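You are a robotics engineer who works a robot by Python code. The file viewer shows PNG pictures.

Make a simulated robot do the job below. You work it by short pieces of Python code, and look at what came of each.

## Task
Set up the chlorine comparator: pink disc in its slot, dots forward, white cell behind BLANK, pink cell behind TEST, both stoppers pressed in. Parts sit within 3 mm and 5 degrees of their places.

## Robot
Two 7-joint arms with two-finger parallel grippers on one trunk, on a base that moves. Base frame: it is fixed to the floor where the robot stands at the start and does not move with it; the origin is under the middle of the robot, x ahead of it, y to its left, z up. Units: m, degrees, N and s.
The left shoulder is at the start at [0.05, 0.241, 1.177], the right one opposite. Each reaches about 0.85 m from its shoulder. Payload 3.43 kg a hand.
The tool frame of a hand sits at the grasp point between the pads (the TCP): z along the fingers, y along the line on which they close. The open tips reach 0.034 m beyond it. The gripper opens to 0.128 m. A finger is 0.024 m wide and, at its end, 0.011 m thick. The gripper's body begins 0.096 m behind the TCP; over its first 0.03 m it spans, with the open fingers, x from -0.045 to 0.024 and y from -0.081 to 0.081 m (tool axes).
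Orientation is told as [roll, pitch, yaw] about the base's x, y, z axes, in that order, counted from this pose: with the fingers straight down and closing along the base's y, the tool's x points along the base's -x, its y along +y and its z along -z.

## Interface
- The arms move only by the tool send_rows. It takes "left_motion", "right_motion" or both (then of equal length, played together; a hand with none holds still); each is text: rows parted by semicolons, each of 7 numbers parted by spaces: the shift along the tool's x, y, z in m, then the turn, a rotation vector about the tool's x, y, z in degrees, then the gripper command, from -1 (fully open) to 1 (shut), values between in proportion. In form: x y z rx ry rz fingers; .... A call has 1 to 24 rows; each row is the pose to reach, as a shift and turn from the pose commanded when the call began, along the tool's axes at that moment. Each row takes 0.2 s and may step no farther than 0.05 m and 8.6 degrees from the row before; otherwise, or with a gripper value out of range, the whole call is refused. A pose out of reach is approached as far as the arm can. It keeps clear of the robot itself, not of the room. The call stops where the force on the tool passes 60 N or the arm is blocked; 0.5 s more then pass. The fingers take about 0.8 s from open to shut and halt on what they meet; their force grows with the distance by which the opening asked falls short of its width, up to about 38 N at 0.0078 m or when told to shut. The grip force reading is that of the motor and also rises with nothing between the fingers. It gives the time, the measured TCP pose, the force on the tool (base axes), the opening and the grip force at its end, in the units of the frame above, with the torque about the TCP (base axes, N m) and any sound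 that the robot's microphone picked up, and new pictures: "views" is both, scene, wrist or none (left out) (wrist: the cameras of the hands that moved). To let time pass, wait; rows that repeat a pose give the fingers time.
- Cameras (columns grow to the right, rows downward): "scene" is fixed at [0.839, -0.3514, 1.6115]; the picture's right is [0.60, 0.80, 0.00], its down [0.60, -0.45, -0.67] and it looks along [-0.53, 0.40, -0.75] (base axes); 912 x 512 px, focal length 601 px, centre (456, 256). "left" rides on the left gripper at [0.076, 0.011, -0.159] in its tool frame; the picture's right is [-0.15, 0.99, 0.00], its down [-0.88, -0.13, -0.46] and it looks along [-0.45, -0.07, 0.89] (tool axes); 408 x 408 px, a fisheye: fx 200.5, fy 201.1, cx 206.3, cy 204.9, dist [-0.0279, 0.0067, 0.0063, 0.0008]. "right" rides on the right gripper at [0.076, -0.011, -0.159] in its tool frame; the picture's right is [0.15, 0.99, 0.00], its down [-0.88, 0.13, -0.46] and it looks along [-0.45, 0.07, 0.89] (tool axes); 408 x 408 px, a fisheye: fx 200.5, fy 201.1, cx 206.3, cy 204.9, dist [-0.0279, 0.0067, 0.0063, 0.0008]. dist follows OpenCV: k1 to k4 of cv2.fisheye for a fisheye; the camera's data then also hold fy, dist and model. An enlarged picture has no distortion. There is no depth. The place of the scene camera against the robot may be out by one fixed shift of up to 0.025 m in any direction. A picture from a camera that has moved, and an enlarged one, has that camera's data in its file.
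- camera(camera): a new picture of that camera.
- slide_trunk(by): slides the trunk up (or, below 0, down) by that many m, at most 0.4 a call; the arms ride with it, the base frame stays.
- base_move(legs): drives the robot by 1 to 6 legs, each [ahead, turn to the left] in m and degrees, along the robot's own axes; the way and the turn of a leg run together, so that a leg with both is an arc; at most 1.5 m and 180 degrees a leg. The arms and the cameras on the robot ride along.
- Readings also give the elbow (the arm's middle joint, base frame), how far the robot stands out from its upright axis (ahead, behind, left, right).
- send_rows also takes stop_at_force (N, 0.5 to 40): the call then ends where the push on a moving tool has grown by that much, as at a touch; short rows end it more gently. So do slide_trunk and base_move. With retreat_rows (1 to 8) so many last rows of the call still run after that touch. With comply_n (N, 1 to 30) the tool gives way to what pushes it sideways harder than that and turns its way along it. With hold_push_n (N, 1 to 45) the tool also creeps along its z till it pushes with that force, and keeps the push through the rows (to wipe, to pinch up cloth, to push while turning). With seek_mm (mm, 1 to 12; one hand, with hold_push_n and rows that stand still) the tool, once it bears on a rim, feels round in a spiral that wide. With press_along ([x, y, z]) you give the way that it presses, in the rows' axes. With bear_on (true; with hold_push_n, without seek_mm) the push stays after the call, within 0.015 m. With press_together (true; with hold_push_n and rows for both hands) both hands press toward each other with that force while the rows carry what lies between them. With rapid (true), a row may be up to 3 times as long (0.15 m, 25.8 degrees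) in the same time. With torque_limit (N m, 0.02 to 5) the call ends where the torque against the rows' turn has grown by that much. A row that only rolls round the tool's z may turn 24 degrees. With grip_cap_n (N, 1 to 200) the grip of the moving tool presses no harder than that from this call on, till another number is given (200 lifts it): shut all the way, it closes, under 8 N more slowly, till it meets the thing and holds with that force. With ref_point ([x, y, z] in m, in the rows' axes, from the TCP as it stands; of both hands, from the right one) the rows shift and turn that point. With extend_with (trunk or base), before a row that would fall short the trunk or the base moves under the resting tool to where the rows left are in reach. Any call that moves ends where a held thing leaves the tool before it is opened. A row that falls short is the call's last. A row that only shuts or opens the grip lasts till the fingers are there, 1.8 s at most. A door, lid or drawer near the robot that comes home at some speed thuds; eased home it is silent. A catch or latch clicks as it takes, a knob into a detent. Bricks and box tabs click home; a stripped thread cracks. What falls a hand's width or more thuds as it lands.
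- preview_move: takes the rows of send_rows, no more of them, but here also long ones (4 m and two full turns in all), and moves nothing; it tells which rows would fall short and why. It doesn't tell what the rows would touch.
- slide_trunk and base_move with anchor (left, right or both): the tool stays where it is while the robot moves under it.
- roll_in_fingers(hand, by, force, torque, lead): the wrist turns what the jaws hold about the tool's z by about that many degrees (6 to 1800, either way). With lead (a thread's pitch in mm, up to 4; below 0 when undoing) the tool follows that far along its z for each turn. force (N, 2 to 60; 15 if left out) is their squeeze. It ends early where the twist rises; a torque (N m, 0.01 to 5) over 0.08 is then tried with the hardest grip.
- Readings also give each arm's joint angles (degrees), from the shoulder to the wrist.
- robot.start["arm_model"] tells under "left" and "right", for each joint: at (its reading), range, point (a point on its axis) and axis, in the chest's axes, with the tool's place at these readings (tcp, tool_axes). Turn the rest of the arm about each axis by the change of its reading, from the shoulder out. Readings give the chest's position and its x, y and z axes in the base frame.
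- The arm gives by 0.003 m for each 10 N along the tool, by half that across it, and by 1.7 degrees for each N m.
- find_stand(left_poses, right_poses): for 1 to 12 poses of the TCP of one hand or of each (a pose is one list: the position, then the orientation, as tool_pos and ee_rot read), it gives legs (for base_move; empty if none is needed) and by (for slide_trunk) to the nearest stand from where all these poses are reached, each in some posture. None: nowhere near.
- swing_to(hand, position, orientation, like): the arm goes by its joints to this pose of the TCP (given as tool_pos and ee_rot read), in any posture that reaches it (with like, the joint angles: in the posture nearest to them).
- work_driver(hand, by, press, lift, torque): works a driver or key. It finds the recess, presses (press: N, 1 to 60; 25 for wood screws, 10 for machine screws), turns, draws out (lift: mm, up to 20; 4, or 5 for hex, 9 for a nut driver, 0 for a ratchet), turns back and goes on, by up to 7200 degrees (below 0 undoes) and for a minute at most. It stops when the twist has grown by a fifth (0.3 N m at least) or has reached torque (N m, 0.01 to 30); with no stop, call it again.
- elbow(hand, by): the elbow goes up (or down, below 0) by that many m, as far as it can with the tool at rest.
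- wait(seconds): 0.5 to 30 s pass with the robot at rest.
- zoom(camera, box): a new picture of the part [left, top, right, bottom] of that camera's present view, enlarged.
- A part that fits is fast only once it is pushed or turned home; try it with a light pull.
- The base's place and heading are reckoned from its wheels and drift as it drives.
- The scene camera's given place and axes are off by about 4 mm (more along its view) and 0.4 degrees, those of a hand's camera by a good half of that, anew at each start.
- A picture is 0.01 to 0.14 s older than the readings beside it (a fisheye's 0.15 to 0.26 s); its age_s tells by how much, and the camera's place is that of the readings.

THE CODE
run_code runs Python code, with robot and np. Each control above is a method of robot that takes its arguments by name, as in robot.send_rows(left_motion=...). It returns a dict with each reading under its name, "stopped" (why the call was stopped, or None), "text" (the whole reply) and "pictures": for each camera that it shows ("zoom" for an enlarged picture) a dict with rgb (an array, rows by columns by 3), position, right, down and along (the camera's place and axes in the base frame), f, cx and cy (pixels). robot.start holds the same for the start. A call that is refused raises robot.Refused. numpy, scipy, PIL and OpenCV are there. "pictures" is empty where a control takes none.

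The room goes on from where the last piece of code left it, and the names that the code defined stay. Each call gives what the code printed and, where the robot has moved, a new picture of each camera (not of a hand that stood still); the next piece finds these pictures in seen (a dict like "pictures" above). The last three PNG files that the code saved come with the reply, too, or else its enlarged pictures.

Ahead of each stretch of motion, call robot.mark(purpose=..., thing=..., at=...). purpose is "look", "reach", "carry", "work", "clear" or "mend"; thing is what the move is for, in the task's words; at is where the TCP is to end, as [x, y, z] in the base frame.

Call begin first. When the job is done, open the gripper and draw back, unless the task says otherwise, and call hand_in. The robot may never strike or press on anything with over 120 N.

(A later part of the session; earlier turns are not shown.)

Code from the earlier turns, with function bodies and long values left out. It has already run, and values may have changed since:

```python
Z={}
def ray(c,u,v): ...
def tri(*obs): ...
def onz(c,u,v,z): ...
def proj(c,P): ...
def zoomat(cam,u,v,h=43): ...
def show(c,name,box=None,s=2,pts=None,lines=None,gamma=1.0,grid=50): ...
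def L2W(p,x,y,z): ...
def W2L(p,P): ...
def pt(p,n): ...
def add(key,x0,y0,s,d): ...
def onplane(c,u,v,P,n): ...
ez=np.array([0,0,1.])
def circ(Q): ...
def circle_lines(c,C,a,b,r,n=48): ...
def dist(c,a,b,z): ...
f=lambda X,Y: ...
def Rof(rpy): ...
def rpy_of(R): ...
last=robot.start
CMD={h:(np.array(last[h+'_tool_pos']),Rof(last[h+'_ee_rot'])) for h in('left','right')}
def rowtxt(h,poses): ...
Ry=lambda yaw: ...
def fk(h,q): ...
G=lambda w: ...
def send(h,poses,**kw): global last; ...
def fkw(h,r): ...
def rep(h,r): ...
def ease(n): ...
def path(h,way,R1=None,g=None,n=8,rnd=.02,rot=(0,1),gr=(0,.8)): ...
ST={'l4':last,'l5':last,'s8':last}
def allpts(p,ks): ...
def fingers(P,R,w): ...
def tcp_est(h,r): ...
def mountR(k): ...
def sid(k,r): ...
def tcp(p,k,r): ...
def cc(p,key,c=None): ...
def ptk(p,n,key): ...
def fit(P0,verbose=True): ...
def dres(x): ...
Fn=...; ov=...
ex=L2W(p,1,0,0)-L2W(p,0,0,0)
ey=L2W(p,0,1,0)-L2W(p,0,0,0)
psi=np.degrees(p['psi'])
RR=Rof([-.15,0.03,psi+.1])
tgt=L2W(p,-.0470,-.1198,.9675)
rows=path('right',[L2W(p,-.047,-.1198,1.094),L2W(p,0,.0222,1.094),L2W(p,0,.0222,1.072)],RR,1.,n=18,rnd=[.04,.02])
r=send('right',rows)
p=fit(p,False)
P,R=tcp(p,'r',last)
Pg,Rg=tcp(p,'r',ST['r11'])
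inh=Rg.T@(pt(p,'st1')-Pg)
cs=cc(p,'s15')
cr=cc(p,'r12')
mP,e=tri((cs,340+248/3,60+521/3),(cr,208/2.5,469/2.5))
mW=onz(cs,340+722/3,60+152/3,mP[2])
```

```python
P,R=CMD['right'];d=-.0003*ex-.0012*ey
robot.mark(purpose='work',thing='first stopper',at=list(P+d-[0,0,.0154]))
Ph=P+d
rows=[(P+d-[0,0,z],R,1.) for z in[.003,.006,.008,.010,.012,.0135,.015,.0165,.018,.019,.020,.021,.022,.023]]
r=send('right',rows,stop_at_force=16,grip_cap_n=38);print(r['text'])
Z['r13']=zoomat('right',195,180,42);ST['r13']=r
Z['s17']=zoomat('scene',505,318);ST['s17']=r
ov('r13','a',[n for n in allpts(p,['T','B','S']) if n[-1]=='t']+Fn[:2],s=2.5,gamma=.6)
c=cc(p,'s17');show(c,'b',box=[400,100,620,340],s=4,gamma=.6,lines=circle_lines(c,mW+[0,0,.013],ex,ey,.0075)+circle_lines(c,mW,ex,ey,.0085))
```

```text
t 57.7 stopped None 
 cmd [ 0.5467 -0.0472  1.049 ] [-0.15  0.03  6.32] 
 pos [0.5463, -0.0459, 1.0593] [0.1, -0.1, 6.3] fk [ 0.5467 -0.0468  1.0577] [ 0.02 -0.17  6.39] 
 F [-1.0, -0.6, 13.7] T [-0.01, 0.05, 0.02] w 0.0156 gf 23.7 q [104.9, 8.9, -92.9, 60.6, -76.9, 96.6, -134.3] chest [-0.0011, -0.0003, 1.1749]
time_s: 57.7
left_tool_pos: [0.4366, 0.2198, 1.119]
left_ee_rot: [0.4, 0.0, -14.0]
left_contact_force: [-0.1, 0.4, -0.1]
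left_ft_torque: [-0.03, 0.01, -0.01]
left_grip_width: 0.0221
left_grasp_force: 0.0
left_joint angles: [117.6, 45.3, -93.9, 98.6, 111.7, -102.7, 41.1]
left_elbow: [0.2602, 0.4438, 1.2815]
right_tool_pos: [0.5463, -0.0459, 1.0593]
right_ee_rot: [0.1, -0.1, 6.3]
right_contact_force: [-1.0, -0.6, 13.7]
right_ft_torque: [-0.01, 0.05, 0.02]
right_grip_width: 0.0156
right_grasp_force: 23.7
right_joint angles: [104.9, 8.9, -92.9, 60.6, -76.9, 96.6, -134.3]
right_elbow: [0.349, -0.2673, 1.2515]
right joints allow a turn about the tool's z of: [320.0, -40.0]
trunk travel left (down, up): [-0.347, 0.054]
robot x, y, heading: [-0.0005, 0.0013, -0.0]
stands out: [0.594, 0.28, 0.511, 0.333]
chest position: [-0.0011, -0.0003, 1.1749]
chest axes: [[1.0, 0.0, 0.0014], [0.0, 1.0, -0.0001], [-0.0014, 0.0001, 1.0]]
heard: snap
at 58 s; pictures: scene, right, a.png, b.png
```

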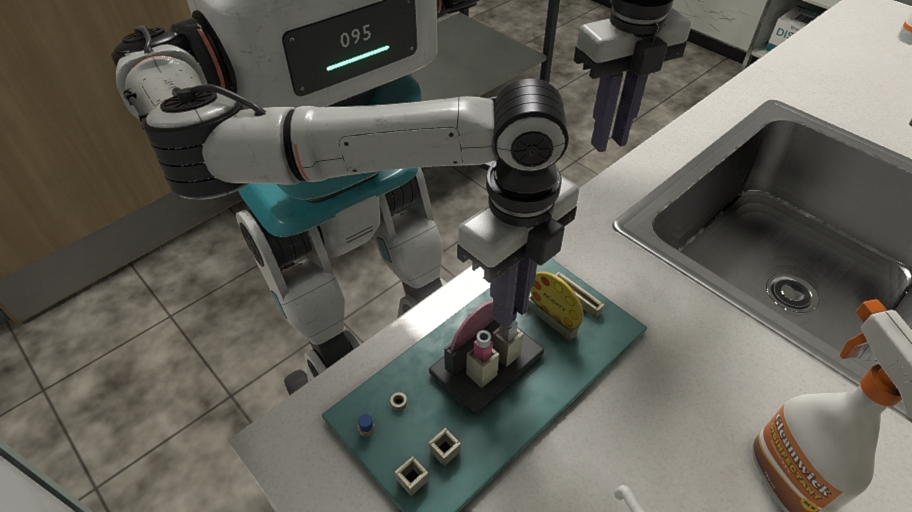

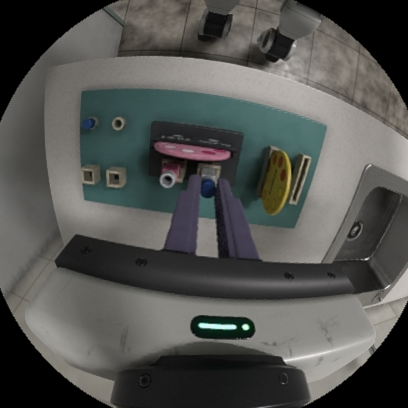

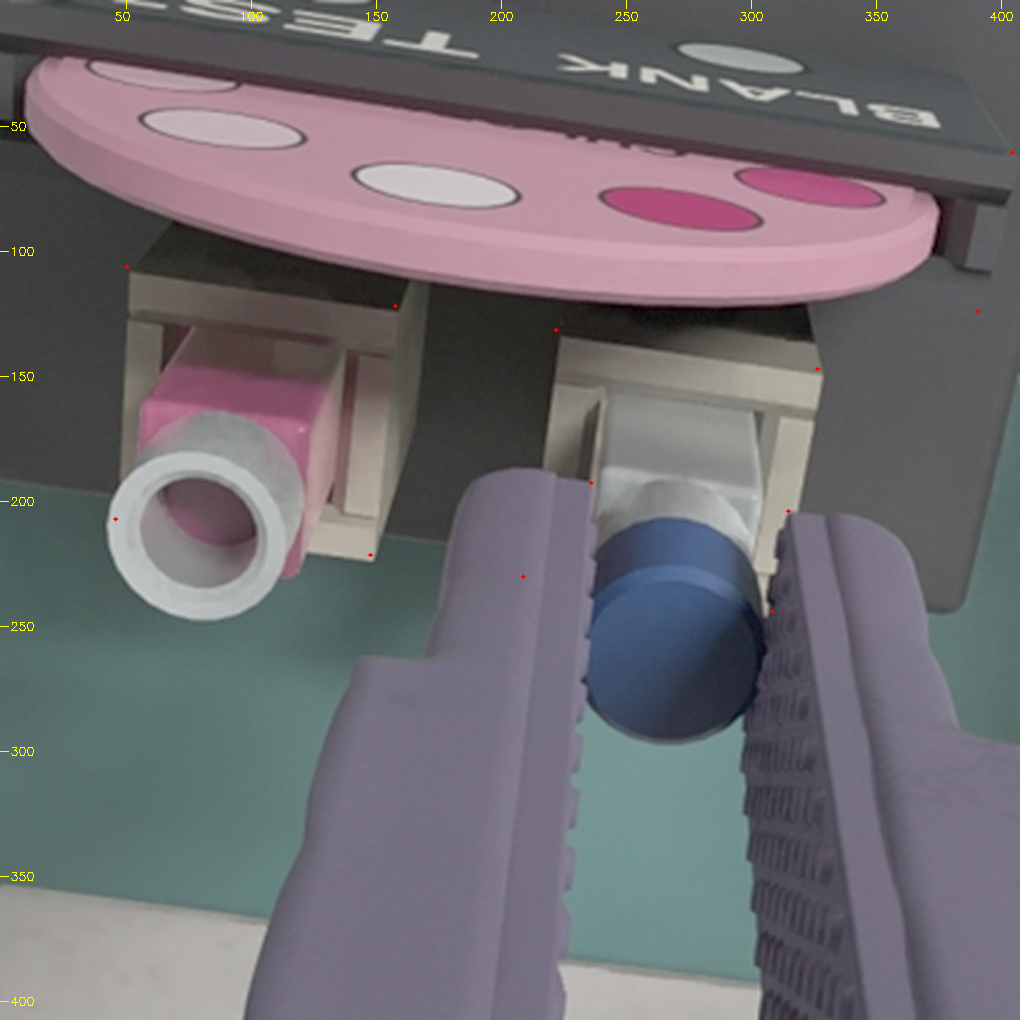

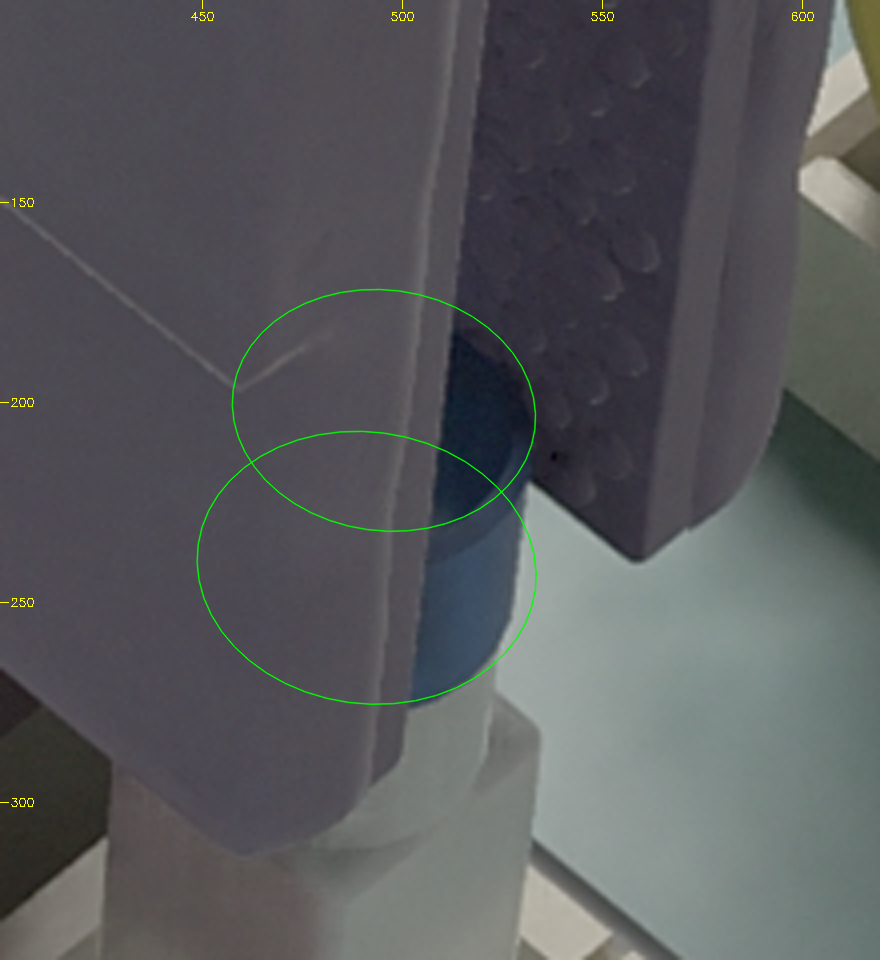

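```python
P,R=CMD['right'];Pu=np.array([*P[:2],1.0562])+.0004*ey
robot.mark(purpose='clear',thing='first stopper',at=list(Pu))
r=send('right',[((P+Pu)/2,R,1.),(Pu,R,1.),(Pu,R,G(.029))])
tgt=L2W(p,-.0470,-.1698,.9672)
robot.mark(purpose='reach',thing='second stopper',at=list(tgt))
if r['stopped'] is None and r['right_grip_width']>.024:
    rows=path('right',[[*Pu[:2],1.094],[*tgt[:2],1.062],tgt],RR,n=18,rnd=[.02,.05])+[(tgt,RR,1.)]
    r=send('right',rows,grip_cap_n=30)
    Z['r14']=zoomat('right',225,180,40);ST['r14']=r
    Z['s18']=zoomat('scene',365,420);ST['s18']=r
    Z['s19']=zoomat('scene',490,340);ST['s19']=r
    ov('r14','a',['st2']+Fn[:2],s=2.5,gamma=.6)
    ov('s18','b',Fn+['st2'],box=[280,60,680,400],s=2.5,gamma=.6)
    show(Z['s19'],'c',box=[340,30,640,380],s=3,gamma=.8)
```

```text
t 58.8 stopped None 
 cmd [ 0.5467 -0.0468  1.0562] [-0.15  0.03  6.32] 
 pos [0.5468, -0.0463, 1.0569] [0.0, -0.1, 6.3] fk [ 0.5468 -0.0473  1.0566] [-0.01 -0.07  6.29] 
 F [0.3, 0.2, -0.4] T [0.0, 0.0, 0.03] w 0.0285 gf 0.0 q [104.9, 9.1, -92.9, 61.0, -76.9, 96.6, -134.0] chest [0.0001, -0.0003, 1.1748]
t 63.8 stopped None 
 cmd [ 0.5211 -0.242   0.9672] [-0.15  0.03  6.32] 
 pos [0.5195, -0.2421, 0.9677] [0.1, 0.0, 6.4] fk [ 0.5202 -0.2415  0.9682] [-0.08 -0.12  6.45] 
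 F [0.2, 0.9, -0.4] T [0.05, 0.01, 0.01] w 0.0153 gf 29.4 q [99.0, 42.3, -98.0, 86.9, -83.4, 88.4, -142.4] chest [0.0002, -0.0003, 1.1748]
at 64 s; pictures: scene, right, a.png, b.png, c.png
```

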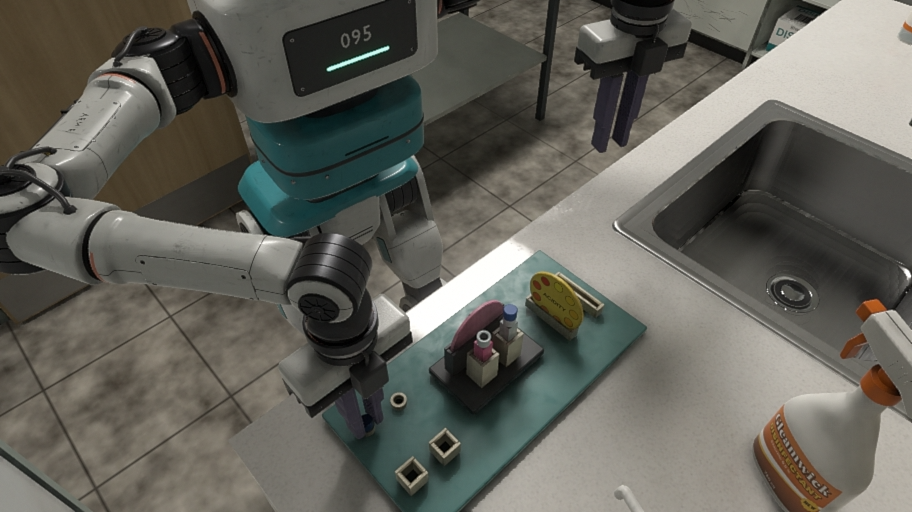

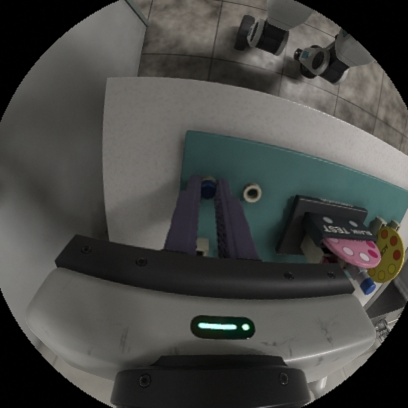

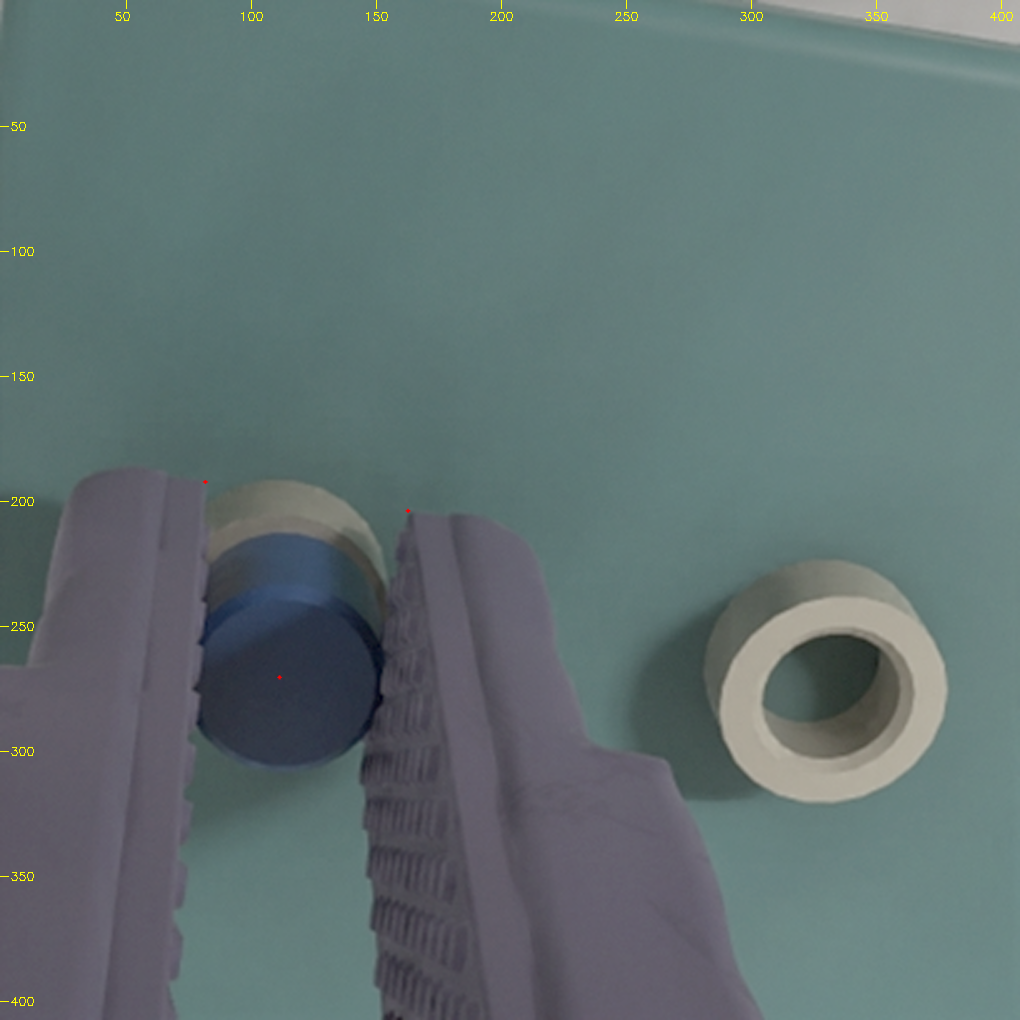

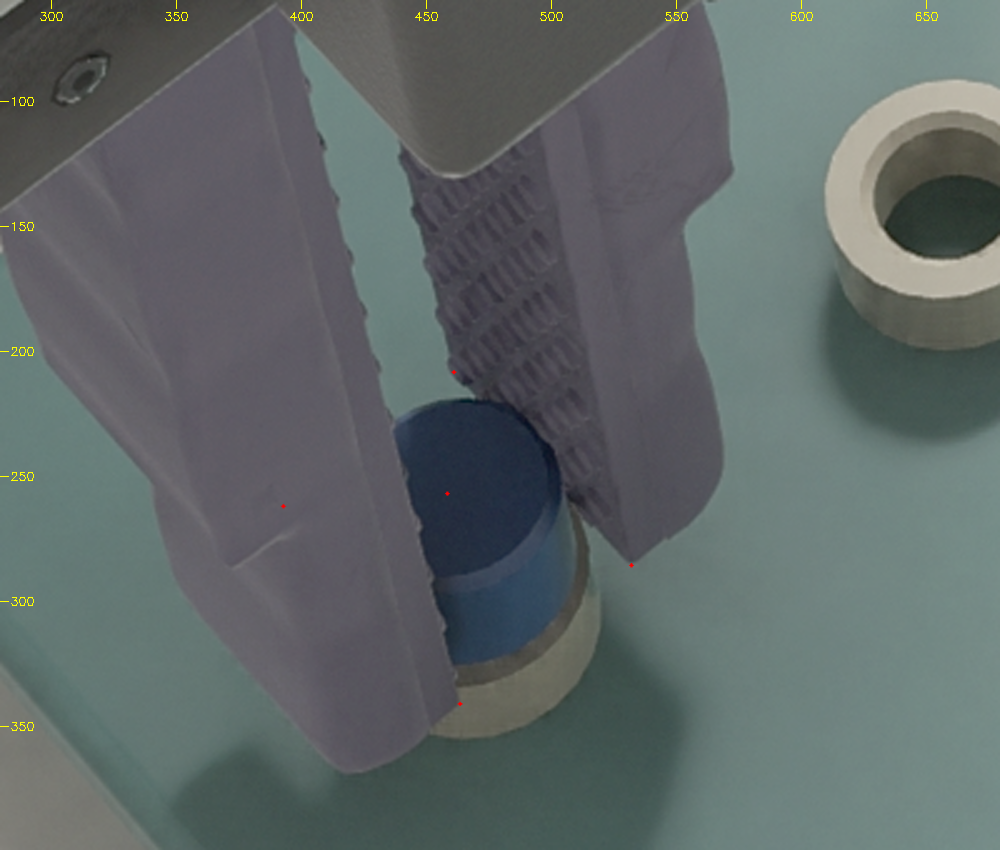

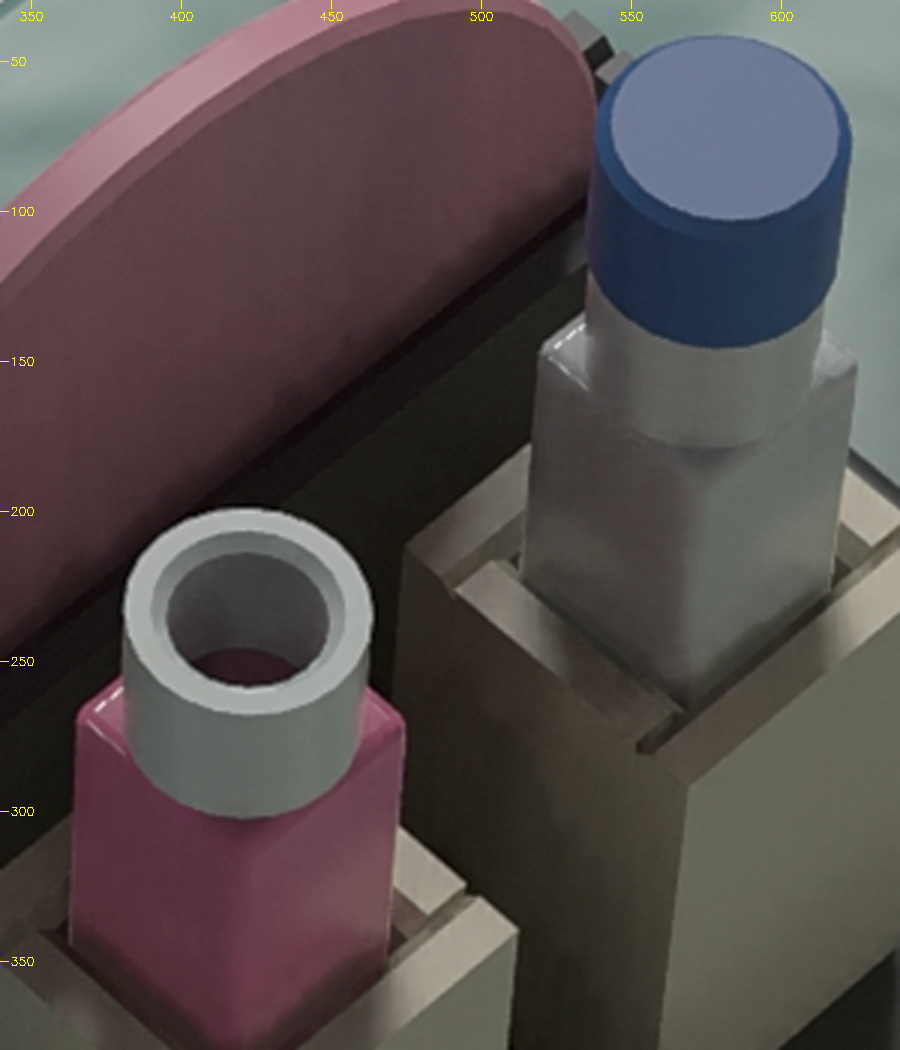

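```python
add('r14',0,0,2.5,{'st2':(286,681),'Fr:+-':(205,480),'Fr:++':(411,513)})
add('s18',280,60,2.5,{'Fr:-+':(632,563),'Fr:--':(457,702)})
p=fit(p,False)
Pg,Rg=tcp(p,'r',ST['r14']);inh=Rg.T@(pt(p,'st2')-Pg);print('in hand',inh);inh[1]=0
x,y=-.0004+inh[0],-.0222
robot.mark(purpose='carry',thing='second stopper',at=list(L2W(p,x,y,1.071)))
rows=path('right',[L2W(p,-.047,-.1698,1.093),L2W(p,x,y,1.093),L2W(p,x,y,1.071)],RR,1.,n=18,rnd=[.045,.02])
r=send('right',rows)
Z['r15']=zoomat('right',225,180,42);ST['r15']=r
Z['s20']=zoomat('scene',484,338);ST['s20']=r
ov('r15','a',[n for n in allpts(p,['T','B','S']) if n[-1]=='t']+Fn[:2],s=2.5,gamma=.6)
ov('s20','b',Fn,box=[330,60,650,380],s=3,gamma=.6)
```

```text
in hand [-0.0013 -0.0002  0.0248]
t 67.9 stopped None 
 cmd [ 0.5501 -0.0904  1.071 ] [-0.15  0.03  6.32] 
 pos [0.5497, -0.0913, 1.0721] [-0.1, -0.1, 6.3] fk [ 0.5495 -0.0904  1.0717] [-0.05 -0.04  6.33] 
 F [0.0, 0.6, 0.1] T [0.0, 0.02, 0.0] w 0.0153 gf 28.5 q [106.0, 15.3, -92.4, 64.3, -76.9, 98.3, -136.7] chest [-0.0001, 0.0004, 1.1768]
at 68 s; pictures: scene, right, a.png, b.png
```

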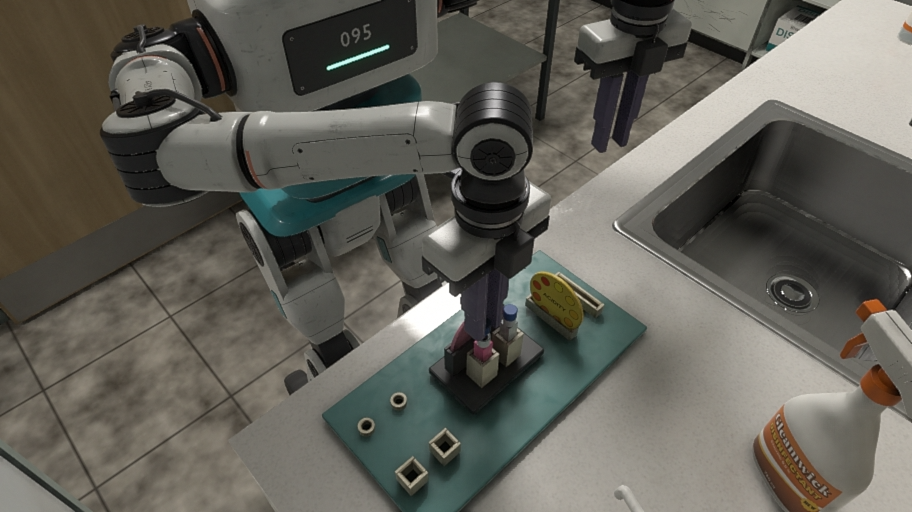

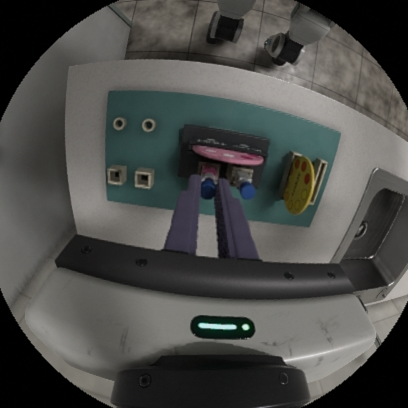

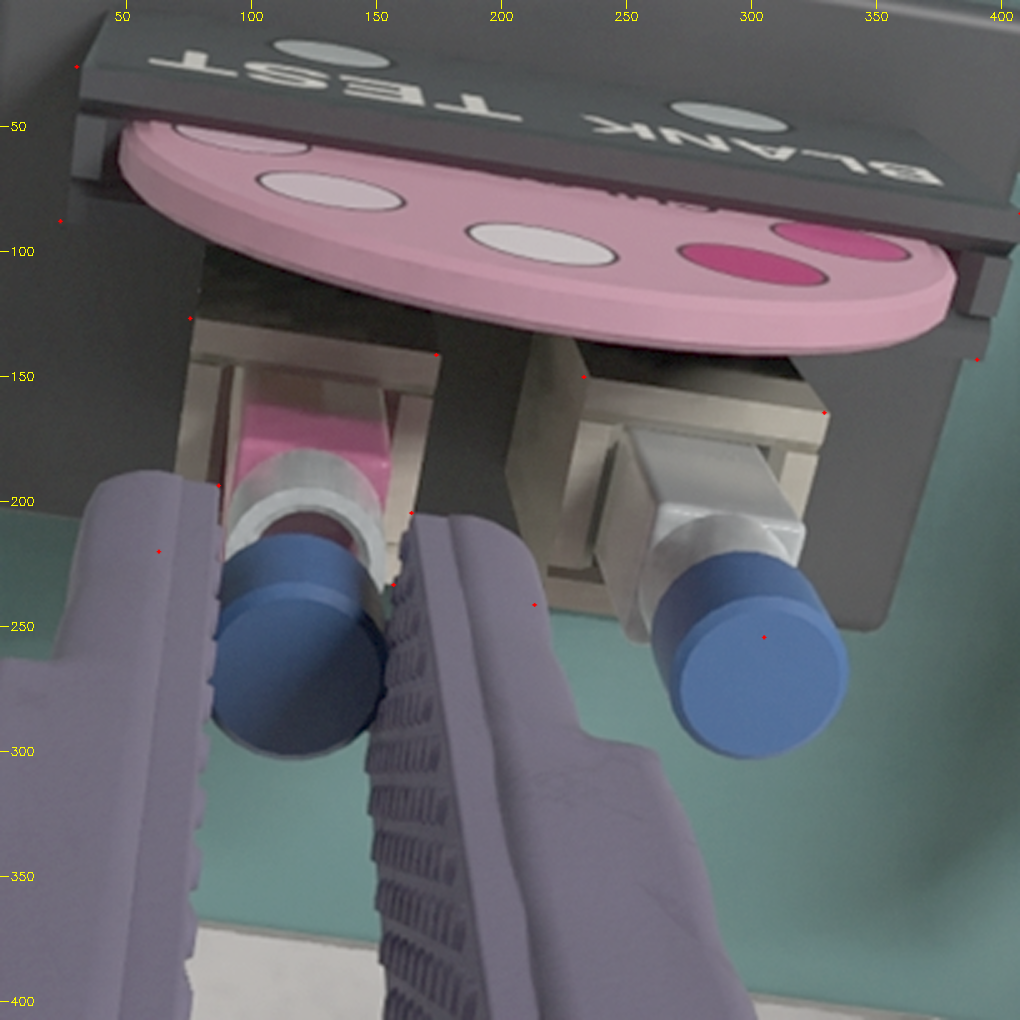

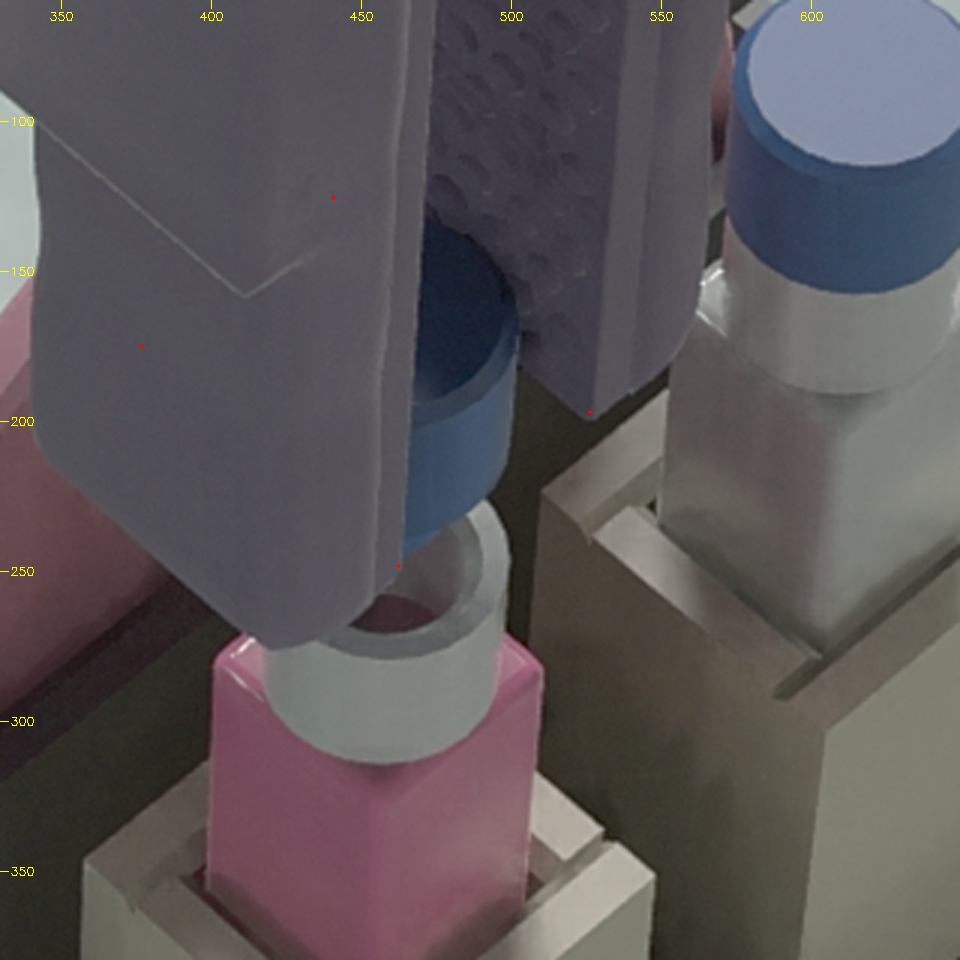

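```python
add('r15',0,0,2.5,{'T:--t':(195,319),'T:-+t':(441,356),'B:--t':(588,378),'B:-+t':(829,413),'winB':(728,116),'winT':(331,53),'Fr:+-':(217,484),'Fr:++':(414,514)})
add('s20',330,60,3,{'Fr:-+':(592,419),'Fr:--':(399,572)})
p=fit(p,False)
P,R=tcp(p,'r',last);print('tcp',W2L(p,P),rpy_of(R),'cmd',W2L(p,CMD['right'][0]))
print('top',W2L(p,P+R@inh),'plug',W2L(p,P+R@(inh+[0,0,.021])))
mP=onz(cc(p,'s19'),340+248/3,30+611/3,1.0191);print('mouth',W2L(p,mP))
q,e=tri((cc(p,'s19'),340+725/3,30+128/3),(cc(p,'r15'),760/2.5,681/2.5));print('stopper 1 top',W2L(p,q),e)
for key,nm,box,s in(('s20','b',[370,100,590,340],4),('r15','a',[60,140,200,320],5)):
    c=cc(p,key);L=[]
    for dz,rr in((0,.0075),(.013,.0085)):L+=circle_lines(c,P+R@(inh+[0,0,dz]),ex,ey,rr)
    L+=circle_lines(c,mP,ex,ey,.008)
    show(c,nm,box=box,s=s,lines=L,gamma=.6)
```

```text
tcp [-0.0021 -0.0227  1.0716] [-0.155  -0.0868  6.341 ] cmd [-0.0017 -0.0222  1.071 ]
top [-0.0007 -0.0228  1.0468] plug [-0.0007 -0.0229  1.0258]
mouth [-0.0004 -0.0217  1.0191]
stopper 1 top [-0.0002  0.0219  1.0318] [np.float64(0.1), np.float64(0.1)]
at 68 s; pictures: b.png, a.png
```

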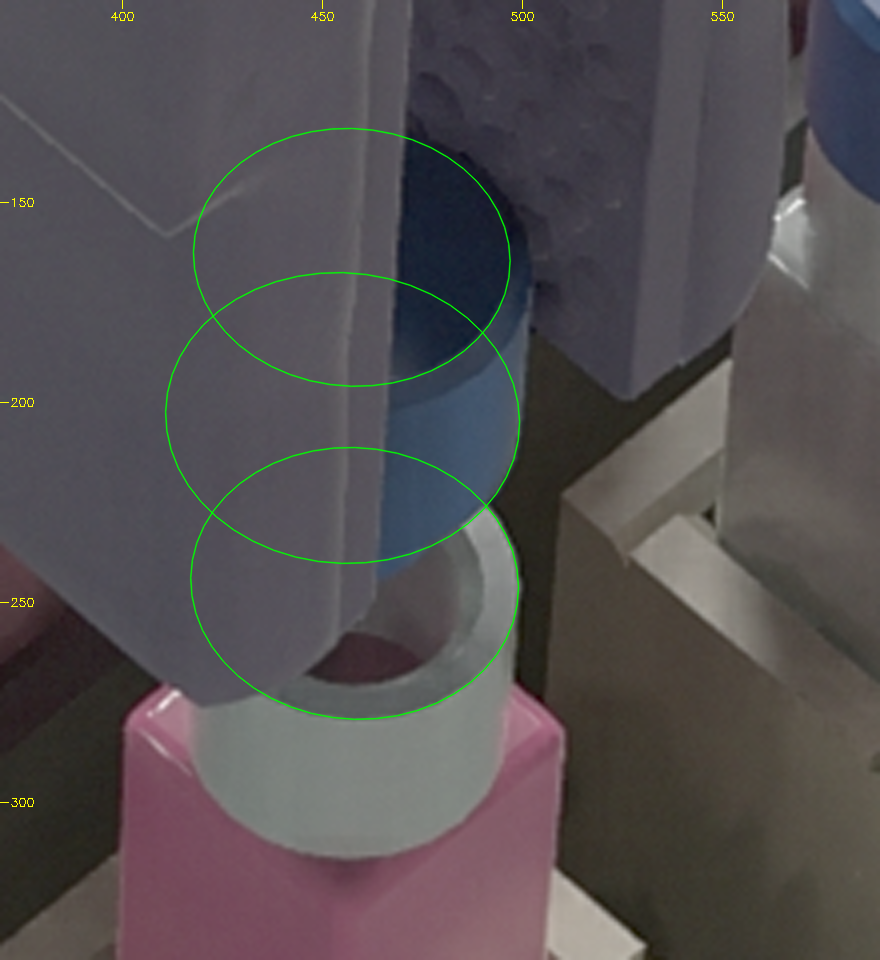

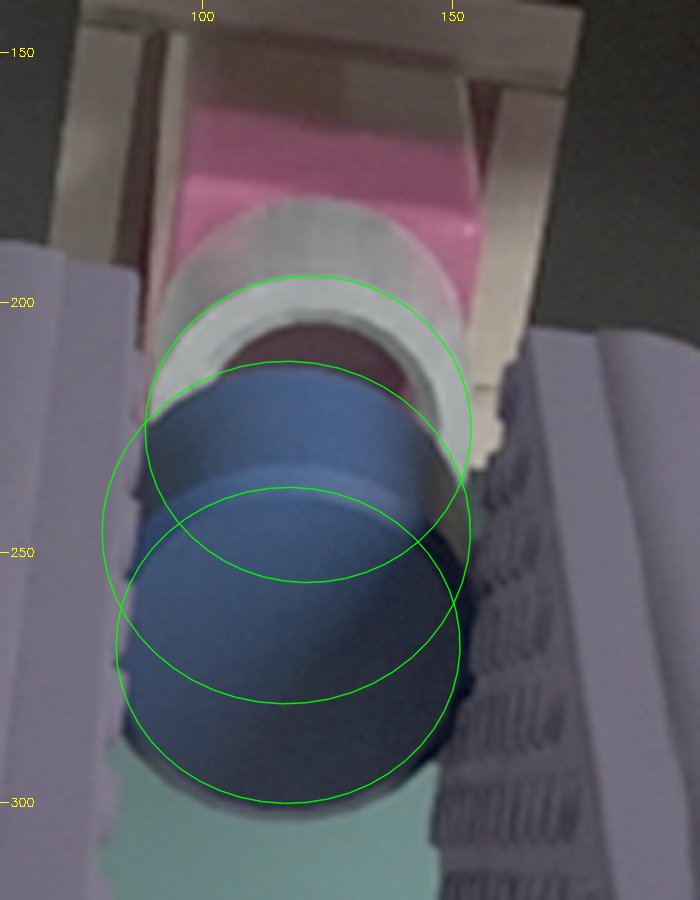

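```python
P,R=CMD['right'];d=.0004*ex+.0011*ey
robot.mark(purpose='work',thing='second stopper',at=list(P+d-[0,0,.0148]))
rows=[(P+d-[0,0,z],R,1.) for z in[.003,.0055,.0075,.0095,.0115,.013,.0145,.016,.0175,.0185,.0195,.0205,.0215,.0225]]
r=send('right',rows,stop_at_force=16);print(r['text'][-120:])
Z['r16']=zoomat('right',225,180,42);ST['r16']=r
Z['s21']=zoomat('scene',490,340);ST['s21']=r
```

```text
t 70.8 stopped None 
 cmd [ 0.5504 -0.0892  1.0485] [-0.15  0.03  6.32] 
 pos [0.5495, -0.0887, 1.058] [0.0, -0.3, 6.3] fk [ 0.5498 -0.0897  1.0563] [-0.02 -0.32  6.27] 
 F [-0.7, -1.7, 12.5] T [-0.02, 0.03, -0.04] w 0.0153 gf 29.1 q [104.5, 15.6, -92.8, 65.5, -77.9, 96.6, -136.0] chest [-0.0009, -0.0008, 1.1768]
on: [-0.0009, -0.0008, 1.1768]
chest axes: [[1.0, 0.0, 0.0013], [0.0, 1.0, -0.0001], [-0.0013, 0.0001, 1.0]]
heard: snap
at 71 s; pictures: scene, right, 090_zoom.png, 091_zoom.png
```

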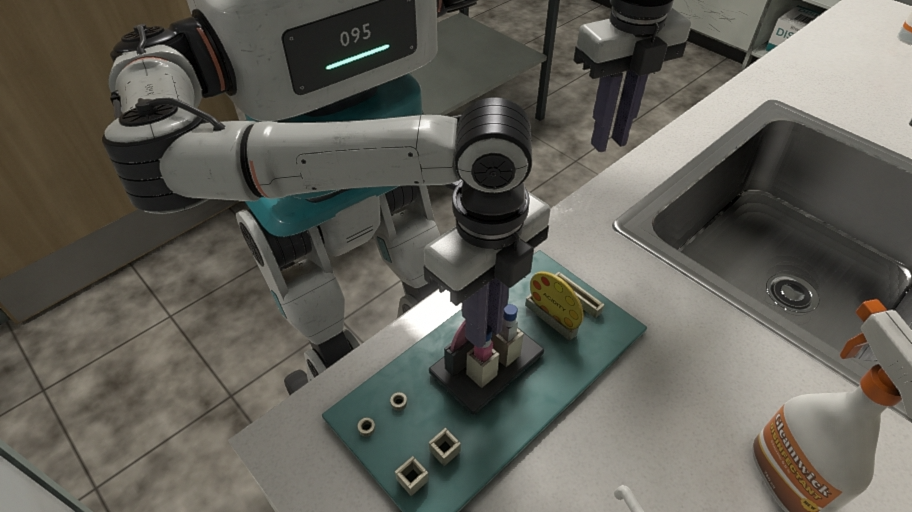

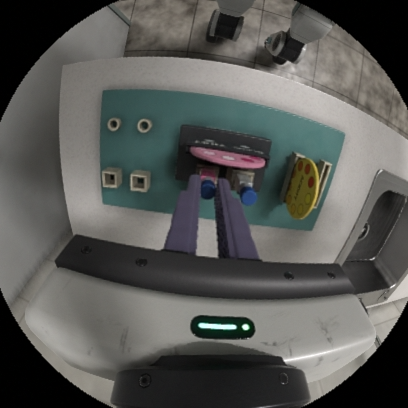

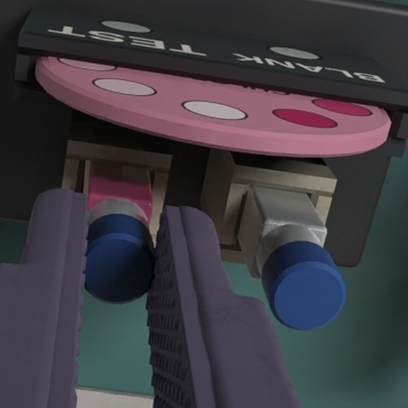

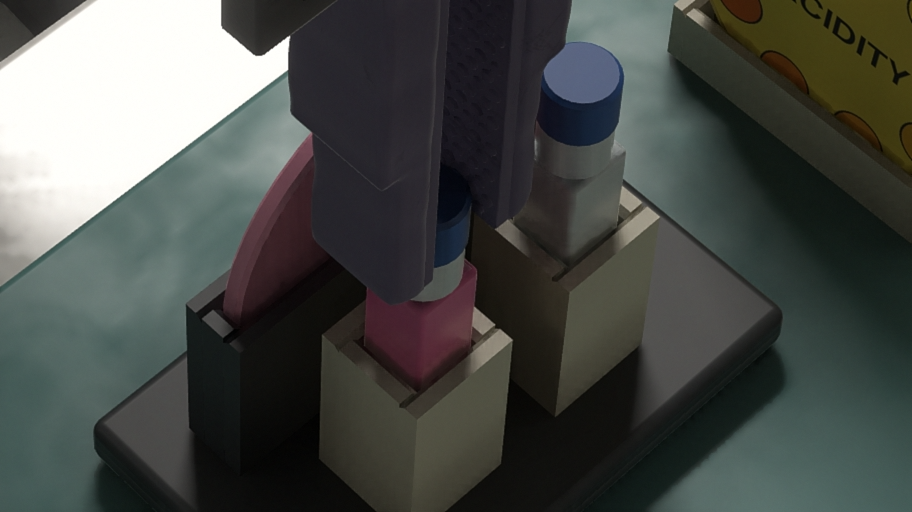

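```python
P,R=CMD['right'];Pu=np.array([*P[:2],1.0555])-.0003*ey
end=np.array([.47,-.20,1.14])
robot.mark(purpose='clear',thing='second stopper',at=list(end))
r=send('right',[((P+Pu)/2,R,1.),(Pu,R,1.),(Pu,R,G(.029))])
if r['stopped'] is None and r['right_grip_width']>.024:
    r=send('right',path('right',[[*Pu[:2],1.11],end],RR,G(.07),n=11,rnd=.03,gr=(.3,1)))
    Z['s22']=zoomat('scene',486,345,55);ST['s22']=r
    q=proj(seen['right'] if False else robot.camera(camera='right')['pictures']['right'],L2W(p,-.015,0,1.0))[0]
    Z['r17']=zoomat('right',q[0],q[1],40);ST['r17']=r
    for key,nm,box,s in(('s22','a',[200,0,720,512],2),('r17','b',None,2.5)):
        c=cc(p,key);L=[]
        for y in(-.022,.022):L+=circle_lines(c,L2W(p,0,y,1.032),ex,ey,.0075)
        L+=circle_lines(c,L2W(p,-.030,0,p['zb']+.045),ey,ez,.045)[:24]
        show(c,nm,box=box,s=s,lines=L,gamma=.7,pts=proj(c,[pt(p,n) for n in allpts(p,['T','B','S']) if n[-1]=='t'])-.5)
```

```text
t 71.9 stopped None 
 cmd [ 0.5504 -0.0895  1.0555] [-0.15  0.03  6.32] 
 pos [0.5499, -0.0884, 1.0564] [-0.1, 0.2, 6.4] fk [ 0.5499 -0.0896  1.0572] [-0.16  0.12  6.2 ] 
 F [-0.4, -0.1, 0.7] T [0.0, 0.02, -0.03] w 0.0297 gf 0.1 q [104.6, 15.4, -92.8, 65.0, -77.7, 97.1, -136.2] chest [-0.0003, 0.0001, 1.1772]
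t 74.5 stopped None 
 cmd [ 0.47 -0.2   1.14] [-0.15  0.03  6.32] 
 pos [0.4691, -0.1983, 1.1401] [0.0, 0.0, 6.3] fk [ 0.4692 -0.1987  1.1415] [-0.07 -0.11  6.35] 
 F [-0.1, 0.6, -0.1] T [-0.03, 0.0, 0.01] w 0.0689 gf 0.1 q [118.2, 37.9, -93.6, 88.2, -68.0, 104.2, -134.0] chest [0.0007, -0.0002, 1.1762]
at 75 s; pictures: scene, right, a.png, b.png
```

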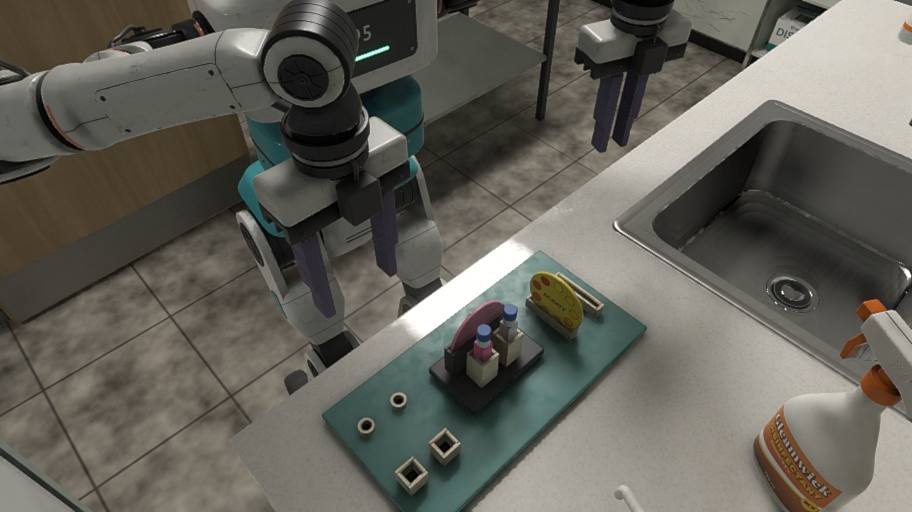

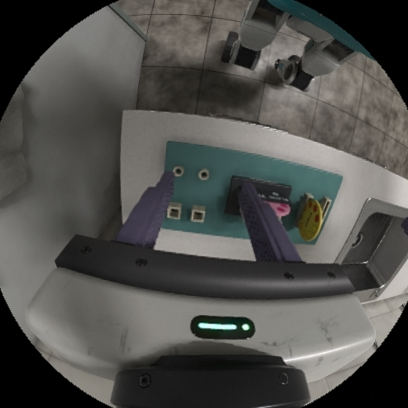

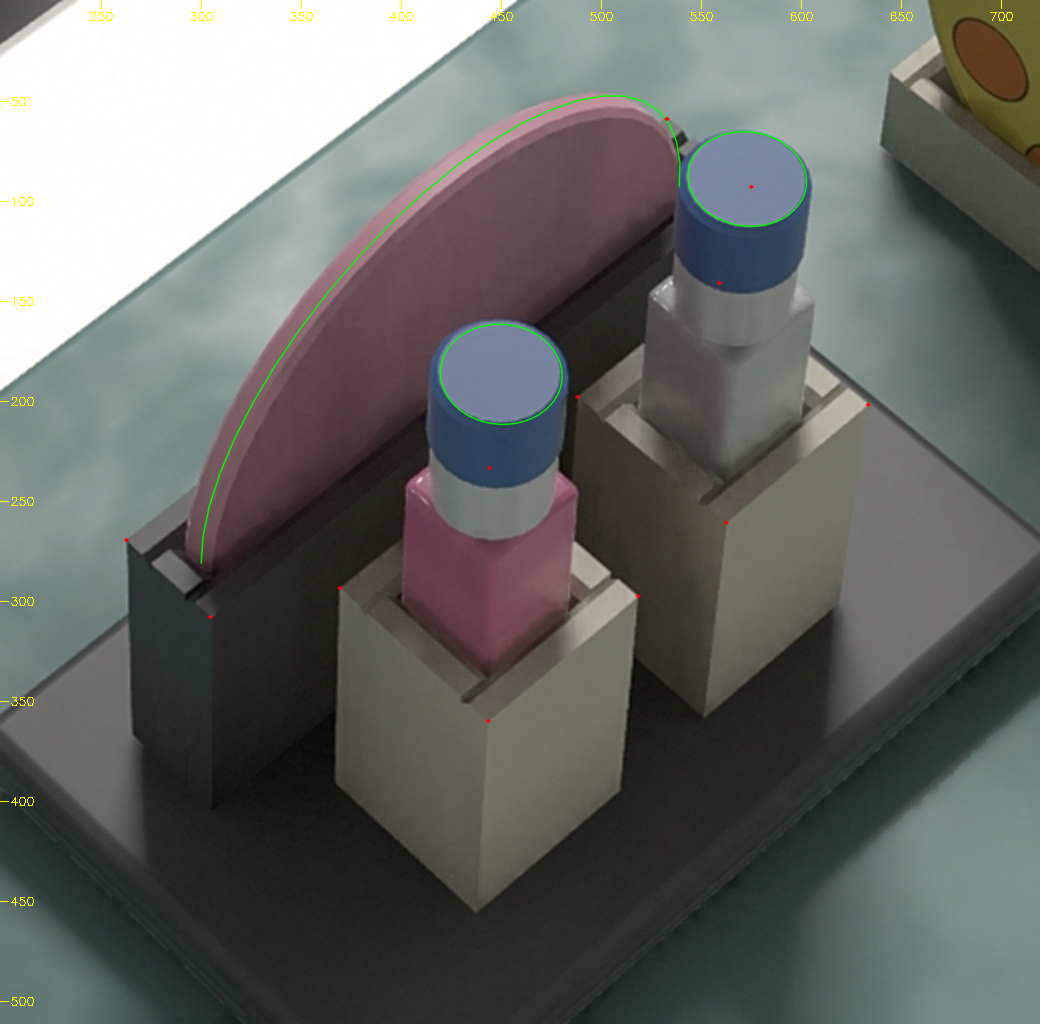

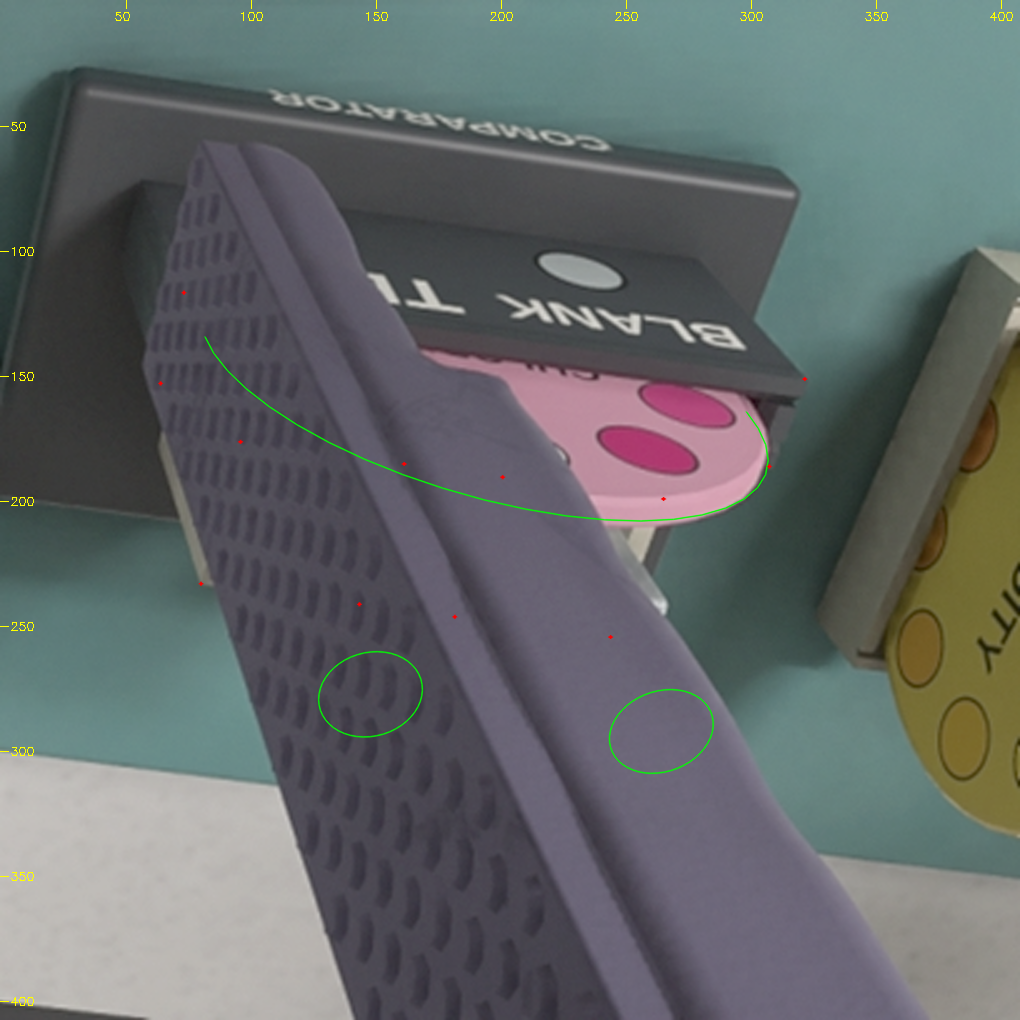

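Request:
hand_in()

```text
Handed in.
```

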